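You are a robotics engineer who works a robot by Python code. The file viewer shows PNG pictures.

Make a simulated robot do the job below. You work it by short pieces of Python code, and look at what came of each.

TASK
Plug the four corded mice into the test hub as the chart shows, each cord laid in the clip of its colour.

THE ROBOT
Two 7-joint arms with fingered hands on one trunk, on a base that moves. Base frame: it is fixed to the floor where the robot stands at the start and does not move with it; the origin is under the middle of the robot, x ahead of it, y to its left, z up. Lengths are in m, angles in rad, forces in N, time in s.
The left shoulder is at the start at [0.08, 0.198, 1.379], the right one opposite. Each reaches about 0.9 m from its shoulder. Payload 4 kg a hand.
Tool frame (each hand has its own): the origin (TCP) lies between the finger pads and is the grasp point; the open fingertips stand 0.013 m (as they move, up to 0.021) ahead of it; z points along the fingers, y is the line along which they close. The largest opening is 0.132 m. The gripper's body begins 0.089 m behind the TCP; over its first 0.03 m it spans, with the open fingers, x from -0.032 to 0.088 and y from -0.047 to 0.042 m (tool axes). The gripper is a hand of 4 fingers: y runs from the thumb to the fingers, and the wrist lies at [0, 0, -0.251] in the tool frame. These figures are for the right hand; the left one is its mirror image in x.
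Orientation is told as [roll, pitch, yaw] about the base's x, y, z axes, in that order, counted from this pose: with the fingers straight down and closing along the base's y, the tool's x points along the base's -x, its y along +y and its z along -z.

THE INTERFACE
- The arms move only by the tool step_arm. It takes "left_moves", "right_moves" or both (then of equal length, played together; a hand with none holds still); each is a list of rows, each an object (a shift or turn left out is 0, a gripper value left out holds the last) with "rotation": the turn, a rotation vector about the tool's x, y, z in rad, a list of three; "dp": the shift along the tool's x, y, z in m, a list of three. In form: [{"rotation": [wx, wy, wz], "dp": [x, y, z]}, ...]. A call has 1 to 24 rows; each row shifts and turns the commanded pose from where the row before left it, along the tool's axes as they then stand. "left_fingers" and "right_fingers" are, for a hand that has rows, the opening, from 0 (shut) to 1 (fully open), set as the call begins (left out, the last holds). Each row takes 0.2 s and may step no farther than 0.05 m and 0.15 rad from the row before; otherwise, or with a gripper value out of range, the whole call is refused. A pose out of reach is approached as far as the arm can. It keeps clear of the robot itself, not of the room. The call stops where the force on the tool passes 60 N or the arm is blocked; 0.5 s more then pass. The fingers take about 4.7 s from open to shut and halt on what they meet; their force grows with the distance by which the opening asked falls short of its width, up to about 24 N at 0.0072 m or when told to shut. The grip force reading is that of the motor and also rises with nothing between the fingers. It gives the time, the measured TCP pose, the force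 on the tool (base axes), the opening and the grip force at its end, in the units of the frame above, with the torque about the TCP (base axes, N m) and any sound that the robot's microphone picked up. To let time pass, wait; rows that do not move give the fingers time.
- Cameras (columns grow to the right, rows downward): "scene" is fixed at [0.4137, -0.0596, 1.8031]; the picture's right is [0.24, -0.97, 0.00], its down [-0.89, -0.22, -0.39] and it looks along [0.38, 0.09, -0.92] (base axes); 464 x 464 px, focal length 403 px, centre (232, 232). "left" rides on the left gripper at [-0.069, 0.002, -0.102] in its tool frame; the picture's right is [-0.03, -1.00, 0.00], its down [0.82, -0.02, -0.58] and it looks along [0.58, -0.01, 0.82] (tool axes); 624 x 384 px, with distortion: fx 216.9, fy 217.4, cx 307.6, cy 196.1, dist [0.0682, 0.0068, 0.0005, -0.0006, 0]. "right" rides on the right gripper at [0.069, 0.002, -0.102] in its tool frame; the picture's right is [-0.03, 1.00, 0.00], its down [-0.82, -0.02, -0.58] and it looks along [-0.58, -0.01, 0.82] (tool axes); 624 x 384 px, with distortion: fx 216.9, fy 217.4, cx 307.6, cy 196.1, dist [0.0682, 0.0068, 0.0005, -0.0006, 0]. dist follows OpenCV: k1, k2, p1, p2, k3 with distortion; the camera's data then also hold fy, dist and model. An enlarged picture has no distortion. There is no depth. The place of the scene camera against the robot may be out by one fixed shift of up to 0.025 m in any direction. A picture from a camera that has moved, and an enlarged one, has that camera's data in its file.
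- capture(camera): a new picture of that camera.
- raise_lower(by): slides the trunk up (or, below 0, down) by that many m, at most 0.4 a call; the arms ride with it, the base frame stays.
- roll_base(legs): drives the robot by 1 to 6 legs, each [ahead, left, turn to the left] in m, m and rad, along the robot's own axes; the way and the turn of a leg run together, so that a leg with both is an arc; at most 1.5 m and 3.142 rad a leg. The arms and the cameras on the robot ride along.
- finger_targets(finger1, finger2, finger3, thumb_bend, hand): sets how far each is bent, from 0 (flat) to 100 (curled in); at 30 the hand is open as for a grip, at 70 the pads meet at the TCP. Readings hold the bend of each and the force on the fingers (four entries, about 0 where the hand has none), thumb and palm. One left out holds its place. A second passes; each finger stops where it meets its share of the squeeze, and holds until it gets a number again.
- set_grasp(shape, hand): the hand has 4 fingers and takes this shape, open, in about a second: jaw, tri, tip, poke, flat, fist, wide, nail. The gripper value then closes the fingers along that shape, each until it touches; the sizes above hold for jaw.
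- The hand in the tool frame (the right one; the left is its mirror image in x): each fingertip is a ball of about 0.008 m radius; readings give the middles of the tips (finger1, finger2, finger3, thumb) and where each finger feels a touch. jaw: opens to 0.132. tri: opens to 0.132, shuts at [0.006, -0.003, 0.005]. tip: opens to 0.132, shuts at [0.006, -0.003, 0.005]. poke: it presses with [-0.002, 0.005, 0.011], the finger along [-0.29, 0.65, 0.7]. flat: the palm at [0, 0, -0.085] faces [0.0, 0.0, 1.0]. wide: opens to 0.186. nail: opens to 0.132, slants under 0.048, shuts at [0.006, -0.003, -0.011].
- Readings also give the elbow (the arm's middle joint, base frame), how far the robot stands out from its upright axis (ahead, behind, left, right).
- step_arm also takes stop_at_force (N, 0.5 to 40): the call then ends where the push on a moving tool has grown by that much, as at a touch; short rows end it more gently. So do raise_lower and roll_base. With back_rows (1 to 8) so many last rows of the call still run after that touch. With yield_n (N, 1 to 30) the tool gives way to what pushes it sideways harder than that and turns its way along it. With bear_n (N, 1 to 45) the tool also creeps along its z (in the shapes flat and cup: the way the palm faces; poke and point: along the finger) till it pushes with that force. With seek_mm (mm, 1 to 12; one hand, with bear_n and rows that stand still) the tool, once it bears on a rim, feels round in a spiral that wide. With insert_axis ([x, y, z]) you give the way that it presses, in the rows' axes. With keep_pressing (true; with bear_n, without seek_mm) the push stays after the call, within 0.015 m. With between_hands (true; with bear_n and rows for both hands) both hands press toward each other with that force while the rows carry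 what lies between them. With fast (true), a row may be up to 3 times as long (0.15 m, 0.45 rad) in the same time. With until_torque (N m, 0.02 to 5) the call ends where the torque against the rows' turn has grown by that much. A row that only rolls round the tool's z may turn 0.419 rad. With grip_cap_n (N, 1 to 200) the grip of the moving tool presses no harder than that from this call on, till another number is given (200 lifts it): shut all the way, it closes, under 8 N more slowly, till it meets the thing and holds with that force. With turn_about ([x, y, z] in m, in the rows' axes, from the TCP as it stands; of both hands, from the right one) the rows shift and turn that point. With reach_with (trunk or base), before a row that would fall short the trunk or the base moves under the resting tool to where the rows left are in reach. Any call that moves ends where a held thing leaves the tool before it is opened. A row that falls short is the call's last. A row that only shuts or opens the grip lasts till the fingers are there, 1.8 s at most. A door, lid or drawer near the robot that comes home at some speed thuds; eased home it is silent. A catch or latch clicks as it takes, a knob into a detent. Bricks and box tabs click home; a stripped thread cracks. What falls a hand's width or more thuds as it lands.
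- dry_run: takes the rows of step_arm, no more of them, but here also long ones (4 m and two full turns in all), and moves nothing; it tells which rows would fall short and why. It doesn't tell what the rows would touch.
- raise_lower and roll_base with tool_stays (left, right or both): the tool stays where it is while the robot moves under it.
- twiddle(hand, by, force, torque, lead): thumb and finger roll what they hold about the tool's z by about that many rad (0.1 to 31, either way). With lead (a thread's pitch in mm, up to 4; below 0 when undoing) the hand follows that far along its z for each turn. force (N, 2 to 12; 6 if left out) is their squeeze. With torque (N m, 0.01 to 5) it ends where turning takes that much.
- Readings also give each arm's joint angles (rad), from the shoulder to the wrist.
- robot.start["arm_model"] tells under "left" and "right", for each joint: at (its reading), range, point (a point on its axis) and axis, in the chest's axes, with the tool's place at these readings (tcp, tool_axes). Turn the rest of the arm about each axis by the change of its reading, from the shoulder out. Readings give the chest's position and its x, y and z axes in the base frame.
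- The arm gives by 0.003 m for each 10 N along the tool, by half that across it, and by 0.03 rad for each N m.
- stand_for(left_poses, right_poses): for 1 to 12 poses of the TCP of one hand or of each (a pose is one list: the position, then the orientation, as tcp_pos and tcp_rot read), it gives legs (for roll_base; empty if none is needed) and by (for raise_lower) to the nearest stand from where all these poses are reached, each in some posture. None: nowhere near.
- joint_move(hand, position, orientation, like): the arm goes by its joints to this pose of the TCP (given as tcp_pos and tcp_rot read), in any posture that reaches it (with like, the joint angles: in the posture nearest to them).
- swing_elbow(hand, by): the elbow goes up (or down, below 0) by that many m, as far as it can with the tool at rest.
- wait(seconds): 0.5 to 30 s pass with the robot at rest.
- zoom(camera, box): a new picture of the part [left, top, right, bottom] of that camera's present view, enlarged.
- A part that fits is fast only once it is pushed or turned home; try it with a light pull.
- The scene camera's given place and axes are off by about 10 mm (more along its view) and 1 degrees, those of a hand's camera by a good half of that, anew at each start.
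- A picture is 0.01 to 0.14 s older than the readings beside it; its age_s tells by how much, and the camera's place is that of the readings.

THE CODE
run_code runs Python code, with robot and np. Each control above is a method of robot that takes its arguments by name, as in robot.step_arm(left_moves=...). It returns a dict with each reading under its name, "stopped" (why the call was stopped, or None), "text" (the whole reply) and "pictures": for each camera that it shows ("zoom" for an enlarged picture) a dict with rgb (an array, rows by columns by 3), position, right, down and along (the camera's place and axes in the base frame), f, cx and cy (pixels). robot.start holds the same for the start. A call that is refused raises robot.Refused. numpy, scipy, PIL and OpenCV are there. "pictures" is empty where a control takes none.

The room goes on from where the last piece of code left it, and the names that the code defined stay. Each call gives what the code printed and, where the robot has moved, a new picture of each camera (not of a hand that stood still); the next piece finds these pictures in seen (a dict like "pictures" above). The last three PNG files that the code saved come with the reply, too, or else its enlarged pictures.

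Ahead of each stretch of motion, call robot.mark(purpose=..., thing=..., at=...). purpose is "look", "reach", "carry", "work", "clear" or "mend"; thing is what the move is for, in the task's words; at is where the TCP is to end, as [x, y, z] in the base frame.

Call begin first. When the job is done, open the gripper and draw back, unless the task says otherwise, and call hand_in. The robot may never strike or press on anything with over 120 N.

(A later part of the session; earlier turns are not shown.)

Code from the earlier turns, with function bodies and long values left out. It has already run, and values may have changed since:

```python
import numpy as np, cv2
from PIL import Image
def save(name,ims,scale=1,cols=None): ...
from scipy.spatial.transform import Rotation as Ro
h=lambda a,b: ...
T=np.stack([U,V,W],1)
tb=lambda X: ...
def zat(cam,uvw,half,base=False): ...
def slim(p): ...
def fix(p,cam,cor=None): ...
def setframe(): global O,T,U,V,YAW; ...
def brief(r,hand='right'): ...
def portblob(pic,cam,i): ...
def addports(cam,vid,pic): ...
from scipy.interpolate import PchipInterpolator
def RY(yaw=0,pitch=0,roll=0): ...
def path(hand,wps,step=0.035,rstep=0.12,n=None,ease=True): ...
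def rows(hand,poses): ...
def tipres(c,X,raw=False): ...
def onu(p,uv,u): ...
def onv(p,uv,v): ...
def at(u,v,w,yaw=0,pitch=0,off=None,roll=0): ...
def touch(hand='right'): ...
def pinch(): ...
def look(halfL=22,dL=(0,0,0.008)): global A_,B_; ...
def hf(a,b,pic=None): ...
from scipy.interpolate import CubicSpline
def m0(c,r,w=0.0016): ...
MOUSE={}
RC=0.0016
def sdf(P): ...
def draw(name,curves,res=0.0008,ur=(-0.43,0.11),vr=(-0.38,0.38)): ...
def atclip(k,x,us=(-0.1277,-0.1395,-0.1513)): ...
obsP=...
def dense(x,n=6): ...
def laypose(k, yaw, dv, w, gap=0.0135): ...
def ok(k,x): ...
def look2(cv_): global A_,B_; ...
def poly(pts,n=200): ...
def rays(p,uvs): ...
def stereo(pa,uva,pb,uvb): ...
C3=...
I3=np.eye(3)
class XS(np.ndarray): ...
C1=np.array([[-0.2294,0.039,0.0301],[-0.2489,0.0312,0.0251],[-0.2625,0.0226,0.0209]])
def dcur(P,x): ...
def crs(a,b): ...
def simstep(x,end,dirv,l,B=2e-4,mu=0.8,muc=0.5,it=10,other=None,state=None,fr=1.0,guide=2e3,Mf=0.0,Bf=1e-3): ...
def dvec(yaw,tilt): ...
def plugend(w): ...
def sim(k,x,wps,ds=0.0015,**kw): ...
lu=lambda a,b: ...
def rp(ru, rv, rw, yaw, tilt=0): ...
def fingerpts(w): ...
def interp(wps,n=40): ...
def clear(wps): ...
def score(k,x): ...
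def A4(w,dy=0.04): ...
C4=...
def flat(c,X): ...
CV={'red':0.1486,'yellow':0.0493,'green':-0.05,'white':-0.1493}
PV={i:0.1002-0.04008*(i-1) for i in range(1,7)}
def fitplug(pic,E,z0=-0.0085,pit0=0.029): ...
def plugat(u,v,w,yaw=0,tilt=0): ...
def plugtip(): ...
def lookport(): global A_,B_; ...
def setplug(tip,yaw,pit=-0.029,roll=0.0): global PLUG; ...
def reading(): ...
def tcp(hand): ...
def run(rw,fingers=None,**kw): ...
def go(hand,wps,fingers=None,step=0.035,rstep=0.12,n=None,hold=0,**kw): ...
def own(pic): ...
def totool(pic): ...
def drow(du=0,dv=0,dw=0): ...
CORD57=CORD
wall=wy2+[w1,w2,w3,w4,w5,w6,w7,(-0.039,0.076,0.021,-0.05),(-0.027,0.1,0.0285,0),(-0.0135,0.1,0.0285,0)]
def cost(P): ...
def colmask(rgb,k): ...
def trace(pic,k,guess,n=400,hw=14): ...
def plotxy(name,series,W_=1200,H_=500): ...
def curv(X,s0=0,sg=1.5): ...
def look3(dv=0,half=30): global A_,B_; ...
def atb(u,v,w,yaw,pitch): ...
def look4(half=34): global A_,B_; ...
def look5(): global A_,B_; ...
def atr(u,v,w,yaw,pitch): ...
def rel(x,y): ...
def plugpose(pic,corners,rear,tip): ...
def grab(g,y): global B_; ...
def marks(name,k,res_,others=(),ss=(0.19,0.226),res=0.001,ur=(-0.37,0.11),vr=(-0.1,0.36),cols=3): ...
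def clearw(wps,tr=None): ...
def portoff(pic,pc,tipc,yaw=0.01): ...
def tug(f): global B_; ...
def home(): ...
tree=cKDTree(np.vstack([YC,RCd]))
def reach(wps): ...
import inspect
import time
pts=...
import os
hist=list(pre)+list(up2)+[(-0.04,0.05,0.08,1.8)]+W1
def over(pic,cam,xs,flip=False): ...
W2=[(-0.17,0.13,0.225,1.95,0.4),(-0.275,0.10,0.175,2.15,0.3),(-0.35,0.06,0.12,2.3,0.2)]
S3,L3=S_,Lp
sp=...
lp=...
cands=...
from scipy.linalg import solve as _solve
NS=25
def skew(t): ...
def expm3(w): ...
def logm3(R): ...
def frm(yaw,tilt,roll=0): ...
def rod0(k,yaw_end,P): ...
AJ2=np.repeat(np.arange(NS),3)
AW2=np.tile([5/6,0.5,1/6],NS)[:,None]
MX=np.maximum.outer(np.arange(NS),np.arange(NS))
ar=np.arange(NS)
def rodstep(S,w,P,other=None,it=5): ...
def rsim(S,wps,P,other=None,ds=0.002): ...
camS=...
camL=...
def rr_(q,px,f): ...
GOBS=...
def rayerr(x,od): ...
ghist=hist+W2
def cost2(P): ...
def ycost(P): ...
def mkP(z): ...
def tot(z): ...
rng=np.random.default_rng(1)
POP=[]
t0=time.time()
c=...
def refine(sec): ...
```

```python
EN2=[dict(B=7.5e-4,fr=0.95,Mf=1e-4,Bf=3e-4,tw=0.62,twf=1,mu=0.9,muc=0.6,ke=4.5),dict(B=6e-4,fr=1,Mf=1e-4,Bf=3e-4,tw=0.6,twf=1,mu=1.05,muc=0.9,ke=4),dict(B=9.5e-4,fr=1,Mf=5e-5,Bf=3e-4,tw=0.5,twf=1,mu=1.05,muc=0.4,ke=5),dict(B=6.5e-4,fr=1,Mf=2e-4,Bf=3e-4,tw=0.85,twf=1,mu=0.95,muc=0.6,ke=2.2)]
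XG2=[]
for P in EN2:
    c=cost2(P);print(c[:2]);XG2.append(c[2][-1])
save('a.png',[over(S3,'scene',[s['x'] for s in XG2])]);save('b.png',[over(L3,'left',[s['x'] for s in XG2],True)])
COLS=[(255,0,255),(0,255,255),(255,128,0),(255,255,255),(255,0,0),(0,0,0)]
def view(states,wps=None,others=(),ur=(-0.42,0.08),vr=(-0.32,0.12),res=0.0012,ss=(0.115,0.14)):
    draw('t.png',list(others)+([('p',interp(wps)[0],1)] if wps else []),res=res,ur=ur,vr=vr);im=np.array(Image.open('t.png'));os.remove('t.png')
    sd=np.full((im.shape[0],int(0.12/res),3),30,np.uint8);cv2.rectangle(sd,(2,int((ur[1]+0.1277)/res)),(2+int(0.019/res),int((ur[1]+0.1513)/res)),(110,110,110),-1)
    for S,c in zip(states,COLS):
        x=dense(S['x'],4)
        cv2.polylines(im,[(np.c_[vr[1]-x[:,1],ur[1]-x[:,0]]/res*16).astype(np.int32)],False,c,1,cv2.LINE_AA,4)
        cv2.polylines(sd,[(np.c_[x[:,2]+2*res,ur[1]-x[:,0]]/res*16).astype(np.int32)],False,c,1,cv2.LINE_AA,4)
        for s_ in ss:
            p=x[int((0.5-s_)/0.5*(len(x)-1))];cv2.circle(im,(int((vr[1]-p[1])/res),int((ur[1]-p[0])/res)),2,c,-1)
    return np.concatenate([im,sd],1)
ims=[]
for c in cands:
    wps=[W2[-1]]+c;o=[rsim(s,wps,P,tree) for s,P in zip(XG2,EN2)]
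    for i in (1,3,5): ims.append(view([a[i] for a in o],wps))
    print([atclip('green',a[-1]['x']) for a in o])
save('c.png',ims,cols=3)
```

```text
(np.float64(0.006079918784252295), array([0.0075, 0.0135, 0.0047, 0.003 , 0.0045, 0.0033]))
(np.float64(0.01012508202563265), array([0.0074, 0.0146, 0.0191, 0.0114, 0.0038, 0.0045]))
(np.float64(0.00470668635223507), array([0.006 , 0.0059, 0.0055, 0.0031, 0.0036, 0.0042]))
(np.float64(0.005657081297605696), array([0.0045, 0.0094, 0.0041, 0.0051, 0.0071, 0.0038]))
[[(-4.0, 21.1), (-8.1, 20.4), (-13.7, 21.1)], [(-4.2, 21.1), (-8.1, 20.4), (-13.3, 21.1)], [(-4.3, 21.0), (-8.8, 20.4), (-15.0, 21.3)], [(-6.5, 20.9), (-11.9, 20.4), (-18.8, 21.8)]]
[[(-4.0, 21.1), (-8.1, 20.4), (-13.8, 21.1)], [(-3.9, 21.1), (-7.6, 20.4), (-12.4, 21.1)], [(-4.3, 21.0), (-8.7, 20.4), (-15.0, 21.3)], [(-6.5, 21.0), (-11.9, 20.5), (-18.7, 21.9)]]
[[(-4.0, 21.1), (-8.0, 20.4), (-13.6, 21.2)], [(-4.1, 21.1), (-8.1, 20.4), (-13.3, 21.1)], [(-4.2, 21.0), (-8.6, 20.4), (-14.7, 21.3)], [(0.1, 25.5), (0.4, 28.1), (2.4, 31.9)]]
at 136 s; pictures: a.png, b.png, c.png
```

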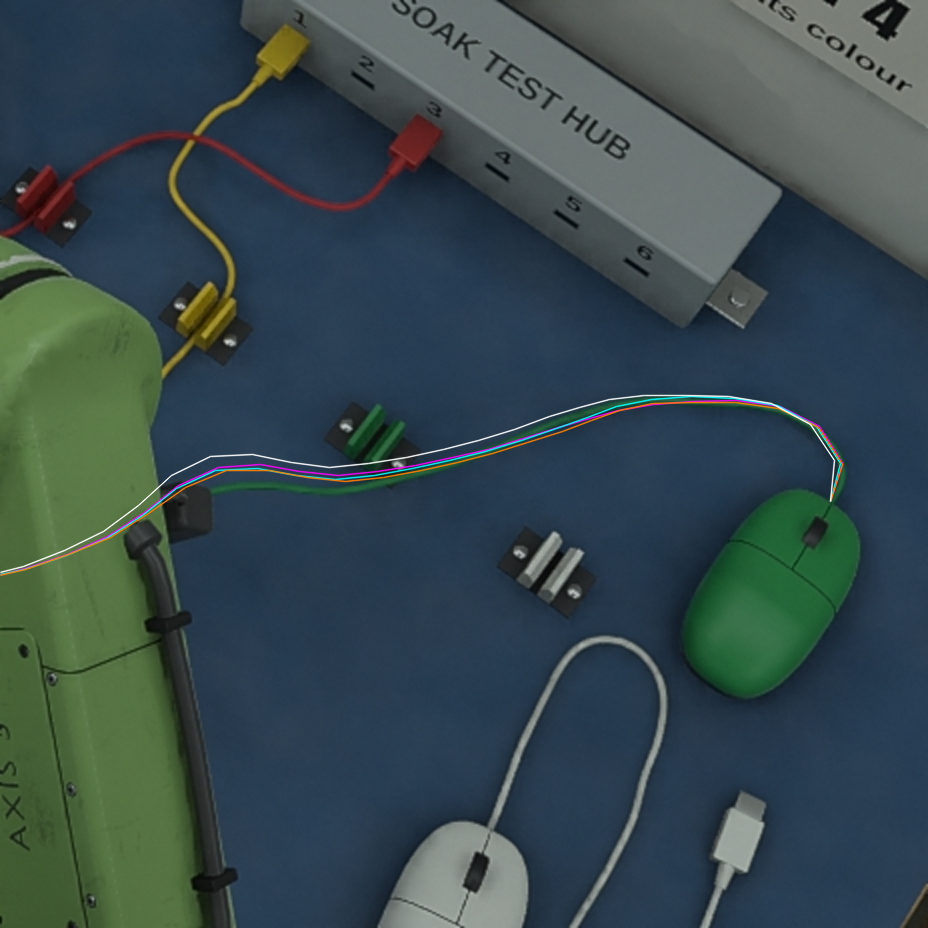

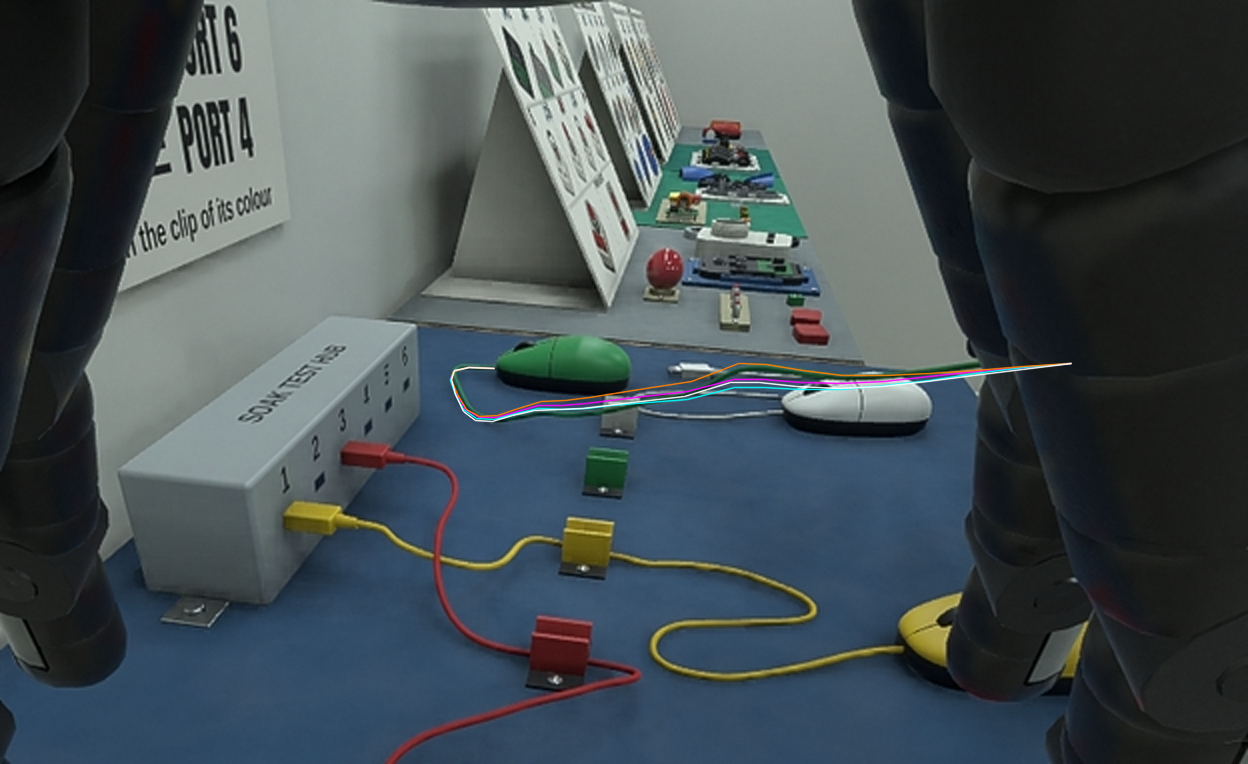

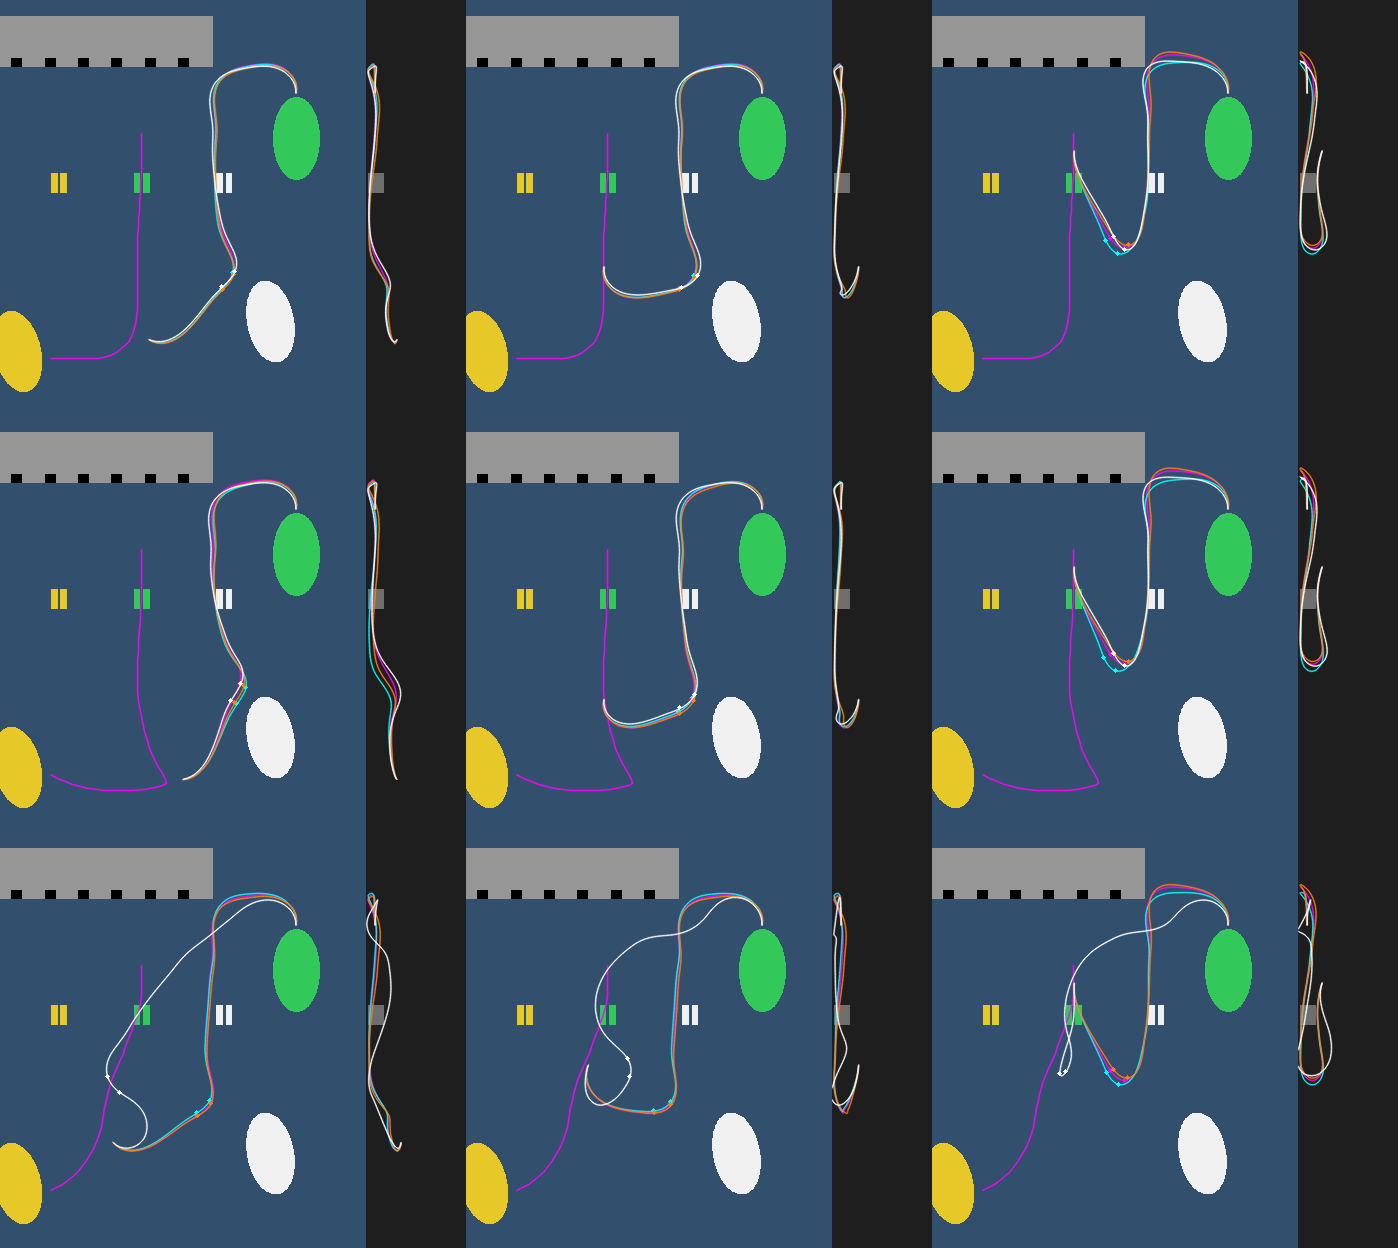

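```python
def rodfrom(k,yaw0,P,ctrl,tw):
    S=rod0(k,yaw0,P);c=poly(ctrl,400);s=np.r_[0,np.cumsum(np.linalg.norm(np.diff(c,axis=0),axis=1))];x=CubicSpline(s,c)(np.linspace(0,s[-1],NS+1));e=np.diff(x,axis=0);l=np.linalg.norm(e,axis=1)
    ph=np.interp((ar+0.5)/NS*0.5,[0,0.09,0.16,0.33,0.41,0.5],np.radians([0,tw[0],tw[0],tw[1],tw[1],tw[2]]))
    S['R'][1:-1]=[frm(np.arctan2(a[1],a[0]),np.arcsin(a[2]/b),p) for a,b,p in zip(e,l,ph)]
    S['x']=np.concatenate([S['x'][:1],S['x'][0]+np.cumsum(S['R'][1:-1,:,0]*S['l'][:,None],0)]);S['an']=S['x'][:,:2].copy();return S,l.sum()
def relax(S,w,P,n=100,other=None):
    for i in range(n): S=rodstep(S,np.array((tuple(w)+(0,0))[:6],float),P,other)
    return S
def energy(S,P):
    q=logm3(S['R'][:-1].transpose(0,2,1)@S['R'][1:]);kb=P['B']/0.02*np.array([P['tw'],1,1])*np.ones((NS+1,1));kb[[0,-1]]*=P['ke'];return 0.5*(kb*(q-P['fr']*S['q0'])**2).sum()+0.02*S['x'][:,2].sum()
wF=(-0.0135,PV[6],0.0284,0,0);E_=plugend(np.array(wF))[0];M0=CORD57['green'][0]
cA=[M0,(-0.015,-0.232,0.007),(-0.002,-0.205,0.004),(-0.03,-0.165,0.002),(-0.09,-0.13,0.002),(-0.15,-0.11,0.002),(-0.185,-0.092,0.002),(-0.186,-0.062,0.002),(-0.153,-0.05,0.004),(-0.14,-0.05,0.004),(-0.126,-0.05,0.004),(-0.09,-0.067,0.013),(-0.06,-0.092,0.027),E_]
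cB=[M0,(-0.017,-0.231,0.007),(-0.008,-0.205,0.004),(-0.035,-0.15,0.002),(-0.07,-0.095,0.002),(-0.1,-0.06,0.002),(-0.126,-0.05,0.004),(-0.14,-0.05,0.004),(-0.153,-0.05,0.004),(-0.181,-0.06,0.006),(-0.183,-0.085,0.014),(-0.15,-0.1,0.022),(-0.08,-0.1,0.03),E_]
ims=[]
for nm,c,tws in(('A',cA,[(-150,-150,0),(-150,150,0),(-150,-200,-360),(150,150,0)]),('B',cB,[(-150,0,0),(-150,-360,-360)])):
    for tw in tws:
        o=[]
        for P in EN2[::2]:
            S,ln=rodfrom('green',0,P,c,tw);S=relax(S,wF,P,40);o.append(S);o.append(relax(S,wF,P,300))
        print(nm,tw,round(ln,3),[atclip('green',s['x']) for s in o[1::2]],energy(o[1],EN2[0]));ims.append(view(o,ur=(-0.25,0.08)))
save('c.png',ims,cols=3)
print(np.degrees(np.cumsum(logm3(XG2[0]['R'][:-1].transpose(0,2,1)@XG2[0]['R'][1:])[:,0])).round())
```

```text
A (-150, -150, 0) 0.476 [[(-43.6, 0.1), (-41.0, 2.2), (-39.9, 6.1)], [(-41.5, -0.2), (-39.5, 2.0), (-40.4, 7.1)]] 0.03691250366527568
A (-150, 150, 0) 0.476 [[(-4.9, 2.4), (2.7, 1.9), (8.9, 6.3)], [(3.6, 19.5), (-10.0, 9.2)]] 0.1057257234955694
A (-150, -200, -360) 0.476 [[(9.1, 2.9), (11.6, 5.6), (7.3, 10.7)], [(9.1, 4.3), (11.6, 6.9), (6.9, 11.9)]] 0.05779557190743655
A (150, 150, 0) 0.476 [[(8.5, 5.0), (10.6, 5.3), (9.0, 6.6)], [(9.0, 4.0), (11.6, 7.0), (7.4, 12.3)]] 0.06151216777916385
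B (-150, 0, 0) 0.484 [[(0.8, 1.2), (0.7, 1.3), (-3.3, 1.4)], [(-62.3, 2.1), (-65.3, 0.9), (-72.3, 3.5)]] 0.07469184142465264
B (-150, -360, -360) 0.484 [[(-0.9, 2.4), (0.5, 4.1), (-2.0, 7.6)], [(0.8, 6.7), (-0.9, 16.1)]] 0.051098095339590754
[  -4.  -24.  -46.  -67.  -85.  -98. -102.  -99.  -93.  -87.  -81.  -76.  -70.  -64.  -58.  -51.  -44.  -33.  -22.  -15.  -12.  -10.   -8.   -6.
   -6.   -5.]
at 136 s; pictures: c.png
```

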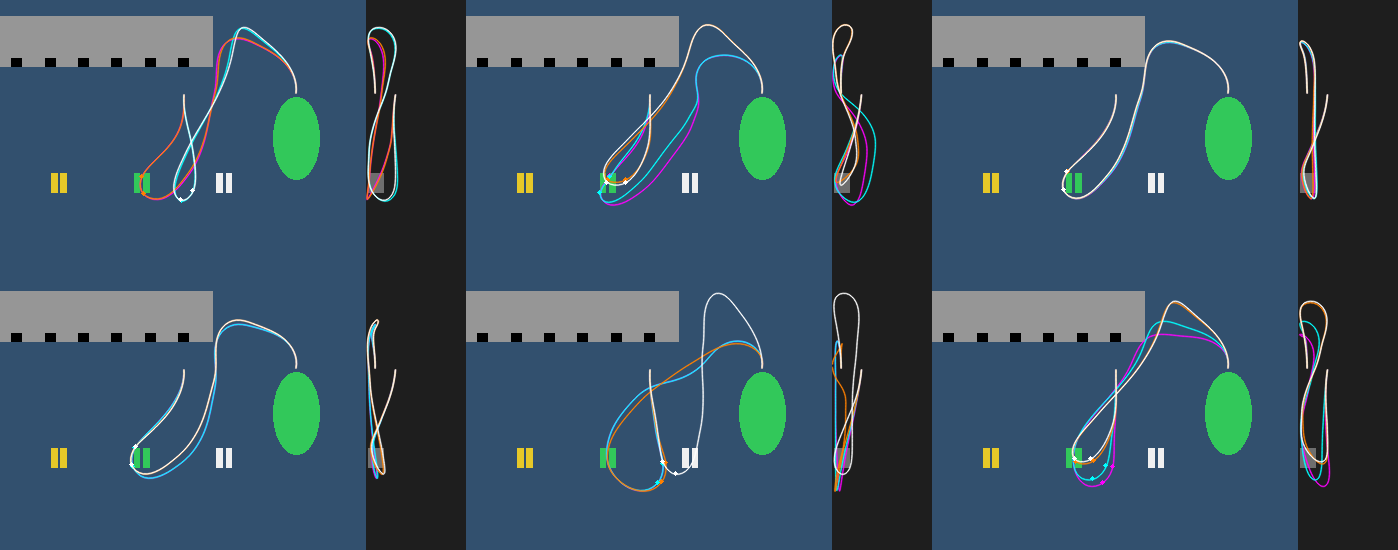

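```python
src=inspect.getsource(rodstep)
src=src.replace("def rodstep(S,w,P,other=None,it=5):","def rodstep(S,w,P,other=None,it=6,pins=()):")
src=src.replace("nm[:2]=False;near=np.where(nm)[0];Nc=Nc*nm","nm[:2]=False;near=np.where(nm)[0];Nc=Nc*nm;ca=S.get('ca',np.zeros((NS*3,3)))*(Nc>1e-3)[:,None]")
src=src.replace("dt=(Pt@smp(dx,j)[:,:,None])[:,:,0];c=P['muc']*Nc[j]/np.sqrt((dt**2).sum(1)+2e-4**2)","dt=(Pt@(smp(dx,j)+ca[j])[:,:,None])[:,:,0];c=P['muc']*Nc[j]/np.maximum(np.sqrt((dt**2).sum(1)),3e-4)")
src=src.replace("np.minimum(kc*pen,2)","np.minimum(kc*pen,5)")
src=src.replace("        g[-1]=lam+ke","        for j_,p_,k_ in pins: g[j_]+=k_*(x[j_]-p_);H[j_]+=np.diag(k_*np.ones(3))\n        g[-1]=lam+ke")
src=src.replace("mx=np.abs(s).max();al=min(1,0.12/mx)","mx=np.abs(s).max();al=min(1,0.12/mx,0.003/np.abs(np.cumsum((E@s[:,:,None])[:,:,0],0)).max())")
src=src.replace("    return dict(S,R=R,","    ca=ca+smp(x-x0,np.arange(NS*3));ca*=np.minimum(1,3e-4/(np.linalg.norm(ca,axis=1,keepdims=True)+1e-12));tot=tot*min(1,0.003/(np.abs(x-x0).max()+1e-9))\n    return dict(S,ca=ca,R=R,")
RODSRC=src;exec(src)
def relax(S,w,P,n=100,other=None,pins=()):
    for i in range(n): S=rodstep(S,np.array((tuple(w)+(0,0))[:6],float),P,other,pins=pins)
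    return S
sdf_full=sdf
def settle(k,P,c,tw,w,js,dirn):
    global sdf
    S,ln=rodfrom(k,MOUSE[k][1],P,c,tw);pins=[(js,np.array([-0.1395-0.01*dirn,CV[k],0.004]),1e3),(js+1,np.array([-0.1395+0.01*dirn,CV[k],0.004]),1e3)]
    sdf=lambda Q:np.ones(len(Q))
    try: S=relax(S,w,P,25,pins=pins)
    finally: sdf=sdf_full
    return relax(S,w,dict(P,muc=0.1),120,pins=pins)
ims=[];FS={}
for nm,c,js,dr,tws in(('A',cA,18,1,[(-150,-150,0),(-150,-200,-360),(150,150,0)]),('A',cA,17,1,[(-150,-150,0)]),('B',cB,15,-1,[(-150,0,0),(-150,-360,-360),(150,0,0)]),('B',cB,14,-1,[(-150,0,0),(-150,-360,-360)])):
    for tw in tws:
        P=EN2[0];S=settle('green',P,c,tw,wF,js,dr);FS[nm,js,tw]=S;o=[S]+[relax(S,wF,dict(P,muc=m),200) for m in(0.1,0.5,0.9)]
        print(nm,js,tw,[atclip('green',s['x']) for s in o],round(energy(S,P),4));ims.append(view(o,ur=(-0.25,0.08)))
save('c.png',ims,cols=3)
```

```text
A 18 (-150, -150, 0) [[(-1.5, 6.2), (0.4, 4.1), (-2.2, 3.0)], [(-45.3, 0.1), (-42.5, 2.2), (-40.9, 5.7)], [(-3.4, 14.2), (0.5, 9.0), (-0.8, 3.4)], [(-3.2, 12.7), (0.5, 7.6), (-1.0, 2.3)]] 0.0617
A 18 (-150, -200, -360) [[(-1.6, 3.6), (0.4, 3.8), (-2.1, 4.6)], [(-2.6, 0.8), (0.3, 2.2), (-0.9, 6.0)], [(-2.3, 0.7), (0.3, 1.6), (-0.9, 4.5)], [(-2.3, 1.5), (0.3, 2.2), (-0.9, 4.7)]] 0.0554
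A 18 (150, 150, 0) [[(-1.5, 3.6), (0.5, 3.8), (-1.5, 4.6)], [(-2.5, 0.3), (0.8, 1.9), (0.5, 5.7)], [(-2.3, 1.6), (0.7, 3.0), (0.2, 6.0)], [(-1.9, 2.9), (0.7, 3.4), (-0.4, 4.7)]] 0.0565
A 17 (-150, -150, 0) [[(-1.1, 9.1), (0.2, 4.0), (-3.5, 3.5)], [(-29.8, 0.1), (-28.1, 2.5), (-31.5, 9.0)], [(-0.8, 11.4), (0.6, 4.7), (-2.0, 2.6)], [(-0.9, 10.5), (0.6, 4.4), (-2.1, 3.0)]] 0.0846
B 15 (-150, 0, 0) [[(-0.1, 4.6), (-0.0, 4.1), (-1.6, 3.6)], [(-0.6, 13.4), (-0.4, 10.9), (-1.9, 8.1)], [(-0.5, 9.2), (-0.3, 6.7), (-1.8, 4.2)], [(-0.3, 8.9), (-0.1, 6.4), (-1.6, 4.0)]] 0.0595
B 15 (-150, -360, -360) [[(-0.8, 3.5), (0.0, 3.9), (-0.8, 4.9)], [(-1.4, 2.9), (-0.1, 5.8), (-0.9, 9.7)], [(-0.9, 2.6), (0.3, 4.7), (-2.2, 8.6)], [(-0.9, 1.0), (0.1, 3.2), (-1.0, 6.4)]] 0.0553
B 15 (150, 0, 0) [[(-0.1, 3.4), (0.1, 4.0), (-1.1, 4.9)], [(0.4, 3.0), (0.7, 5.7), (-0.8, 9.4)], [(0.1, 1.4), (0.1, 2.8), (-1.2, 4.8)], [(0.1, 1.4), (0.2, 2.8), (-1.1, 4.8)]] 0.0572
B 14 (-150, 0, 0) [[(0.1, 4.6), (-0.0, 4.1), (-1.6, 3.6)], [(0.2, 16.3), (0.0, 13.6), (-2.1, 10.5)], [(0.5, 7.6), (0.1, 5.7), (-2.0, 3.8)], [(0.6, 6.4), (0.1, 5.0), (-1.9, 3.6)]] 0.0706
B 14 (-150, -360, -360) [[(-0.9, 3.6), (-0.1, 4.0), (-0.9, 4.7)], [(-1.4, 2.9), (-0.1, 5.7), (-0.9, 9.6)], [(-1.1, 2.3), (0.8, 5.9), (-0.8, 11.0)], [(-0.9, 1.6), (0.1, 5.0), (-1.7, 9.5)]] 0.0696
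at 136 s; pictures: c.png
```

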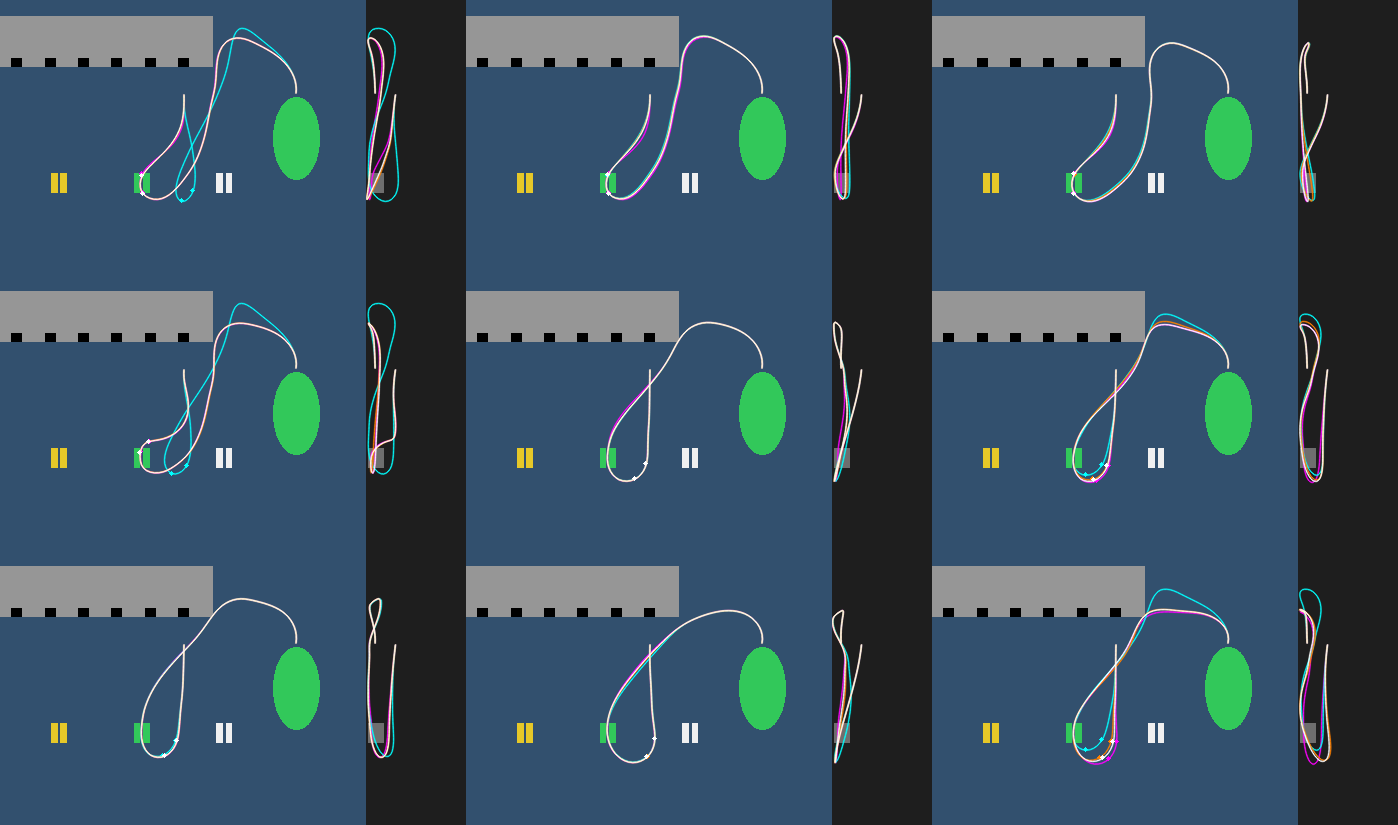

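```python
EN2=[dict(B=7.5e-4,fr=0.97,Mf=1e-4,Bf=3e-4,tw=0.62,twf=1,mu=0.9,muc=0.6,ke=4.5),dict(B=8.5e-4,fr=1,Mf=1e-4,Bf=3e-4,tw=0.42,twf=1,mu=1.0,muc=0.9,ke=3),dict(B=9.5e-4,fr=1,Mf=5e-5,Bf=3e-4,tw=0.5,twf=1,mu=1.05,muc=0.35,ke=5),dict(B=6.5e-4,fr=1,Mf=2e-4,Bf=3e-4,tw=0.75,twf=1,mu=0.95,muc=0.6,ke=2.5)]
XG2=[]
for P in EN2:
    c=cost2(P);print(c[:2]);XG2.append(c[2][-1])
def low(S,k='green',j=(9,18)): return atclip(k,S['x'][j[0]:j[1]+1])
def sat(S,u=-0.1395,j=(9,18)):
    x=S['x']
    for i in range(*j):
        if (x[i,0]-u)*(x[i+1,0]-u)<=0: return round(0.5-0.02*(i+(u-x[i,0])/(x[i+1,0]-x[i,0])),3)
cands=[
 [(-0.29,0.06,0.11,1.6,0.1),(-0.2,0.04,0.11,0.9,0),(-0.12,0.01,0.11,0.6,0),(-0.07,-0.01,0.11,0.4,0)],
 [(-0.29,0.09,0.09,1.6,0.1),(-0.2,0.08,0.09,1.1,0),(-0.14,0.05,0.09,0.9,0),(-0.1,0.03,0.09,0.8,0)],
 [(-0.29,0.03,0.13,1.3,0.1),(-0.2,0.0,0.13,0.3,0),(-0.12,-0.03,0.12,-0.1,0),(-0.07,-0.04,0.11,-0.3,0)],
]
ims=[]
for c in cands:
    wps=[W2[-1]]+c;o=[rsim(s,wps,P,tree) for s,P in zip(XG2,EN2)]
    for i in (1,2,3): ims.append(view([a[i] for a in o],wps))
    for a in o: print(low(a[-1]),sat(a[-1]))
save('c.png',ims,cols=3)
```

```text
(np.float64(0.006359852990282686), array([0.0072, 0.0137, 0.0053, 0.0043, 0.0044, 0.0032]))
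(np.float64(0.009620394184924424), array([0.0074, 0.0145, 0.0185, 0.0117, 0.0028, 0.003 ]))
(np.float64(0.005730934156473351), array([0.0086, 0.0092, 0.0055, 0.0033, 0.0036, 0.0042]))
(np.float64(0.006578288572620889), array([0.007 , 0.0153, 0.0039, 0.0042, 0.0056, 0.0034]))
[(-40.7, 8.8), (-34.3, 10.3), (-27.9, 12.9)] 0.214
[(-36.5, 7.2), (-29.5, 8.9), (-22.8, 11.5)] 0.211
[(-45.1, 17.0), (-42.9, 18.8), (-42.0, 29.3)] 0.161
[(-41.5, 9.1), (-34.0, 9.2), (-26.7, 11.5)] 0.222
[(9.2, 1.5), (17.7, 1.8), (26.2, 2.0)] 0.211
[(-38.3, 1.6), (-31.9, 1.2), (-26.0, 2.3)] 0.218
[(-41.7, 9.1), (-40.3, 11.6), (-39.0, 18.0)] 0.168
[(9.8, 1.5), (20.3, 1.9), (31.5, 2.3)] 0.209
[(-27.5, 3.4), (-18.7, 4.0), (-10.2, 5.0)] 0.206
[(-19.8, 1.7), (-14.1, 1.6), (-8.9, 3.1)] 0.172
[(-19.3, 4.3), (-14.1, 4.5), (-9.3, 8.9)] 0.166
[(-28.2, 4.2), (-18.0, 3.4), (-7.6, 4.1)] 0.214
at 136 s; pictures: c.png
```

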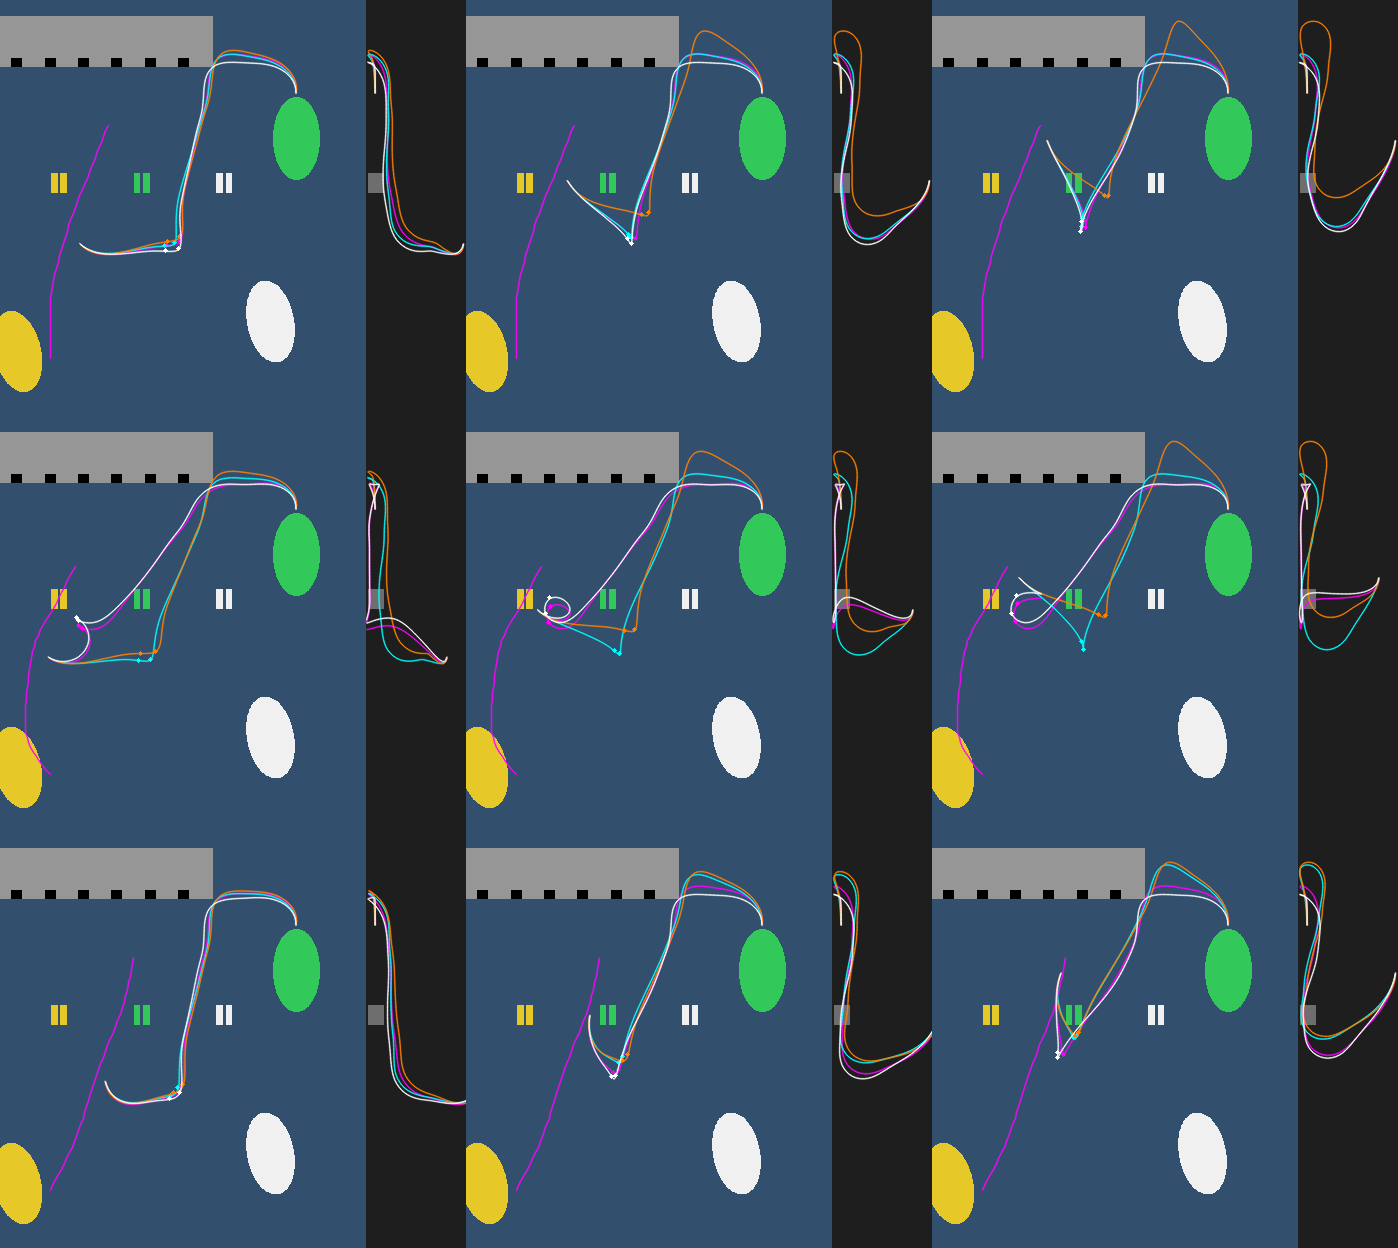

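```python
def node(S,s):
    t=(0.5-s)/0.02;i=int(t);x=S['x'];p=x[i]+(x[i+1]-x[i])*(t-i);d=CubicSpline(np.arange(NS+1),x)(t,1);return p,np.degrees(np.arctan2(d[1],d[0]))%360,np.degrees(np.arcsin(d[2]/np.linalg.norm(d)))
def servo(S,w,P,s,tgt,yaw,tilt,roll=0,n=90):
    w=np.array((tuple(w)+(0,0))[:6],float)
    for i in range(n):
        e=tgt-node(S,s)[0];w[:3]+=np.clip(0.12*e,-0.002,0.002);w[3:]+=np.clip(np.array([yaw,tilt,roll])-w[3:],-0.02,0.02);S=rodstep(S,w,P)
    return S,w
ims=[];SV={}
for s_ in(0.185,0.21):
  for tilt in(0.0,0.6):
    for ys in([2.3,2.8,3.3,3.8,4.3],[2.0,1.6,1.2,0.8,0.4]):
        S,w=XG2[0],W2[-1];o=[]
        for y in ys:
            S,w=servo(S,w,EN2[0],s_,np.array([-0.1395,-0.05,0.027]),y,tilt);o.append(S);SV[s_,tilt,y]=(S,w);p,hd,el=node(S,s_);print(s_,w.round(3),p.round(3),round(hd),round(el))
        ims.append(view(o,ur=(-0.35,0.08),ss=(s_,)))
save('c.png',ims,cols=4)
```

```text
0.185 [-0.237 -0.098  0.142  2.3    0.     0.   ] [-0.146 -0.04   0.027] 189 40
0.185 [-0.192 -0.172  0.114  2.8    0.     0.   ] [-0.142 -0.047  0.03 ] 227 41
0.185 [-0.163 -0.205  0.086  3.3    0.     0.   ] [-0.141 -0.049  0.029] 236 35
0.185 [-0.135 -0.223  0.068  3.8    0.     0.   ] [-0.141 -0.05   0.028] 238 32
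0.185 [-0.107 -0.231  0.06   4.3    0.     0.   ] [-0.141 -0.05   0.028] 239 30
0.185 [-0.17   0.123  0.066  2.     0.     0.   ] [-0.161 -0.051  0.024] 141 34
0.185 [-0.077  0.044  0.092  1.6    0.     0.   ] [-0.14  -0.036  0.024] 162 35
0.185 [-0.064 -0.088  0.129  1.2    0.     0.   ] [-0.138 -0.042  0.027] 202 47
0.185 [-0.057 -0.077  0.116  0.8    0.     0.   ] [-0.093 -0.165  0.014] 163 7
0.185 [-0.166  0.092  0.084  0.4    0.     0.   ] [-0.126 -0.056  0.041] 156 19
0.185 [-0.18  -0.113  0.169  2.3    0.6    0.   ] [-0.151 -0.038  0.033] 190 57
0.185 [-0.115 -0.176  0.083  2.8    0.6    0.   ] [-0.143 -0.05   0.034] 255 45
0.185 [-0.086 -0.166  0.015  3.3    0.6    0.   ] [-0.138 -0.052  0.033] 261 37
0.185 [-0.254 -0.079  0.147  3.8    0.6    0.   ] [-0.132 -0.094  0.02 ] 156 -2
0.185 [-0.257 -0.009  0.138  4.3    0.6    0.   ] [-0.143 -0.048  0.024] 146 0
0.185 [-0.212  0.105  0.106  2.     0.6    0.   ] [-0.14  -0.054  0.031] 153 33
0.185 [-0.201  0.115  0.102  1.6    0.6    0.   ] [-0.14  -0.05   0.027] 155 27
0.185 [-0.184  0.111  0.11   1.2    0.6    0.   ] [-0.141 -0.05   0.026] 158 21
0.185 [-0.166  0.099  0.122  0.8    0.6    0.   ] [-0.142 -0.049  0.025] 159 16
0.185 [-0.148  0.077  0.138  0.4    0.6    0.   ] [-0.142 -0.049  0.026] 158 10
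0.21 [-0.292 -0.072  0.158  2.3    0.     0.   ] [-0.142 -0.041  0.025] 191 41
0.21 [-0.273 -0.026  0.142  2.8    0.     0.   ] [-0.136 -0.105  0.03 ] 149 13
0.21 [-0.292  0.023  0.129  3.3    0.     0.   ] [-0.14  -0.05   0.027] 138 14
0.21 [-0.285 -0.008  0.132  3.8    0.     0.   ] [-0.14  -0.05   0.027] 139 14
0.21 [-0.265 -0.033  0.138  4.3    0.     0.   ] [-0.14  -0.05   0.027] 140 14
0.21 [-0.295  0.079  0.062  2.     0.     0.   ] [-0.14  -0.069  0.031] 146 20
0.21 [-0.242  0.132  0.057  1.6    0.     0.   ] [-0.142 -0.051  0.026] 144 20
0.21 [-0.214  0.133  0.067  1.2    0.     0.   ] [-0.141 -0.05   0.026] 147 18
0.21 [-0.192  0.125  0.076  0.8    0.     0.   ] [-0.141 -0.05   0.026] 148 15
0.21 [-0.173  0.108  0.089  0.4    0.     0.   ] [-0.141 -0.05   0.026] 150 13
0.21 [-0.258 -0.091  0.189  2.3    0.6    0.   ] [-0.145 -0.039  0.027] 190 45
0.21 [-0.217 -0.174  0.171  2.8    0.6    0.   ] [-0.142 -0.046  0.03 ] 229 44
0.21 [-0.189 -0.213  0.146  3.3    0.6    0.   ] [-0.141 -0.048  0.029] 238 39
0.21 [-0.163 -0.236  0.129  3.8    0.6    0.   ] [-0.141 -0.049  0.028] 241 35
0.21 [-0.137 -0.248  0.119  4.3    0.6    0.   ] [-0.141 -0.05   0.028] 242 32
0.21 [-0.176 -0.049  0.172  2.     0.6    0.   ] [-0.14  -0.061  0.018] 133 24
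0.21 [-0.191  0.089  0.167  1.6    0.6    0.   ] [-0.126 -0.053  0.03 ] 131 14
0.21 [-0.208  0.088  0.16   1.2    0.6    0.   ] [-0.14  -0.05   0.027] 135 14
0.21 [-0.189  0.081  0.165  0.8    0.6    0.   ] [-0.14  -0.05   0.027] 134 14
0.21 [-0.174  0.067  0.17   0.4    0.6    0.   ] [-0.14  -0.05   0.027] 133 15
at 136 s; pictures: c.png
```

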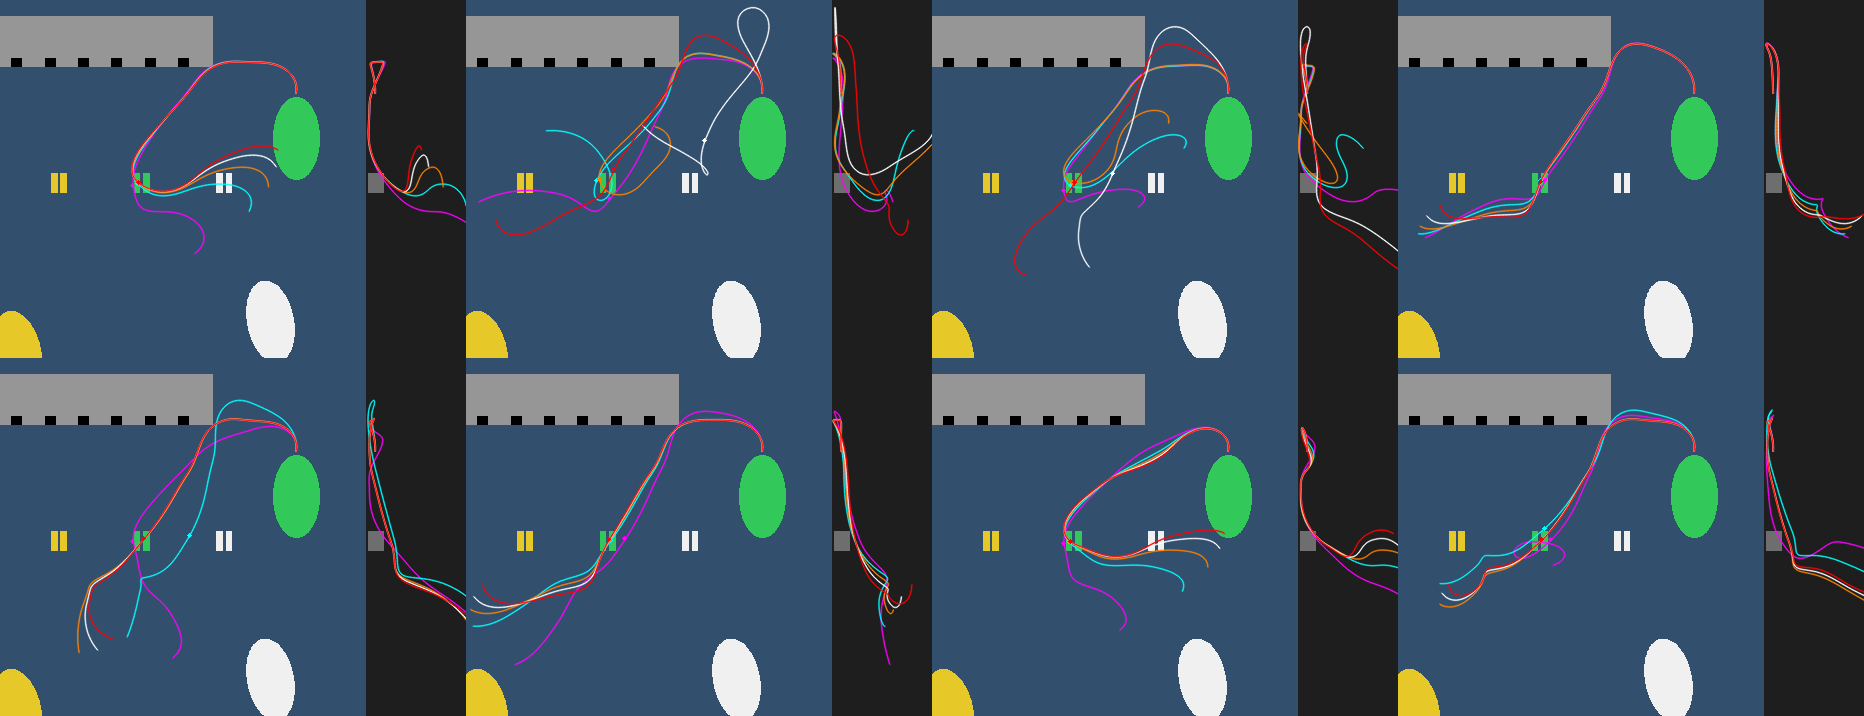

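```python
pi=np.pi
toB=[(-0.29,0.02,0.08,2.7,0.15),(-0.23,-0.035,0.045,3.05,0.15),rp(-0.163,-0.05,0.022,pi,0.2),rp(-0.164,-0.05,0.004,pi,0.2)]
plB=[rp(-0.2,-0.055,0.003,pi+0.1,0.1),rp(-0.25,-0.07,0.003,pi+0.2,0.1),rp(-0.305,-0.09,0.003,pi+0.2,0.1)]
ovB=[(-0.29,-0.1,0.07,2.5,0.1),(-0.2,-0.11,0.11,1.5,0.1),(-0.1,-0.11,0.08,0.5,0),(-0.04,-0.1,0.035,0,0),wF]
wps=[W2[-1]]+toB+plB+ovB;o=[rsim(s,wps,P,tree) for s,P in zip(XG2,EN2)]
ims=[view([a[i] for a in o],wps,ss=(0.2,)) for i in range(12)]
for i in range(2,12): print(i,[atclip('green',a[i]['x']) for a in o])
save('c.png',ims,cols=4)
```

```text
2 [[(7.8, 1.7), (8.1, 20.7), (3.6, 22.6)], [(-53.1, -0.6), (-30.5, 20.8), (-12.3, 21.7)], [(-12.8, 25.4), (-6.5, 23.2), (-3.2, 23.4)], [(19.0, 1.3), (13.1, 19.7), (6.4, 21.9)]]
3 [[(10.2, 1.2), (5.3, 20.2), (1.7, 15.2)], [(-53.1, -0.5), (-36.5, 6.2), (-14.4, 4.9)], [(-1.2, 10.1), (0.1, 7.0), (0.2, 6.4)], [(19.5, 1.3), (15.9, 12.0), (8.3, 10.0)]]
4 [[(21.2, -0.4), (43.5, 33.0), (29.1, 25.7)], [(-53.1, 0.2), (-52.4, -0.4), (-53.6, -0.2)], [(0.7, 9.1), (-0.1, 5.3), (-0.7, 3.5)], [(19.0, 0.6), (37.6, -0.5), (35.1, 26.4)]]
5 [[(25.2, 0.5), (48.2, 0.5), (58.3, 2.3)], [(-40.4, 24.8), (-7.0, 26.5), (0.6, 14.1)], [(-12.9, 23.7), (-3.3, 18.7), (0.0, 12.4)], [(25.2, 0.6), (47.2, -0.1), (63.6, 1.0)]]
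6 [[(8.1, 0.9), (12.0, 1.2), (14.0, 0.9)], [(-76.8, 4.6), (-72.7, 6.9), (-67.7, 11.2)], [(-79.8, 5.5), (-75.6, 8.1), (-70.7, 12.6)], [(9.9, 0.9), (14.3, 1.3), (18.5, 1.2)]]
7 [[(8.2, 0.9), (12.4, 2.1), (14.5, 3.5)], [(-94.3, 20.7), (-98.2, 20.2), (-104.0, 19.9)], [(-130.4, 9.7), (-134.5, 11.2), (-139.5, 13.3)], [(9.9, 0.9), (14.1, 1.8), (17.3, 2.6)]]
8 [[(8.2, 1.0), (11.0, 4.3), (10.2, 9.4)], [(-103.8, 26.0), (-103.5, 23.4), (-104.2, 20.1)], [(-175.0, 33.1), (-175.9, 32.0), (-179.2, 32.5)], [(9.9, 0.8), (11.2, 5.1), (10.4, 10.6)]]
9 [[(8.3, 1.1), (13.7, 4.4), (18.2, 9.2)], [(-76.5, 82.4), (-86.9, 80.1), (-100.7, 76.1)], [(-76.4, 82.4), (-88.5, 80.2), (-109.5, 76.9)], [(10.0, 0.8), (15.1, 5.1), (17.3, 50.8)]]
10 [[(7.1, 2.8)], [(-67.6, 49.6), (-72.4, 52.8), (-77.6, 55.6)], [(-96.8, 34.5), (-113.2, 32.6)], [(9.7, 2.2)]]
11 [[(8.5, 3.7)], [(-66.9, 48.4), (-69.1, 49.8), (-72.0, 49.1)], [(-108.1, 33.8), (-121.9, 20.8)], [(11.1, 17.3)]]
at 136 s; pictures: c.png
```

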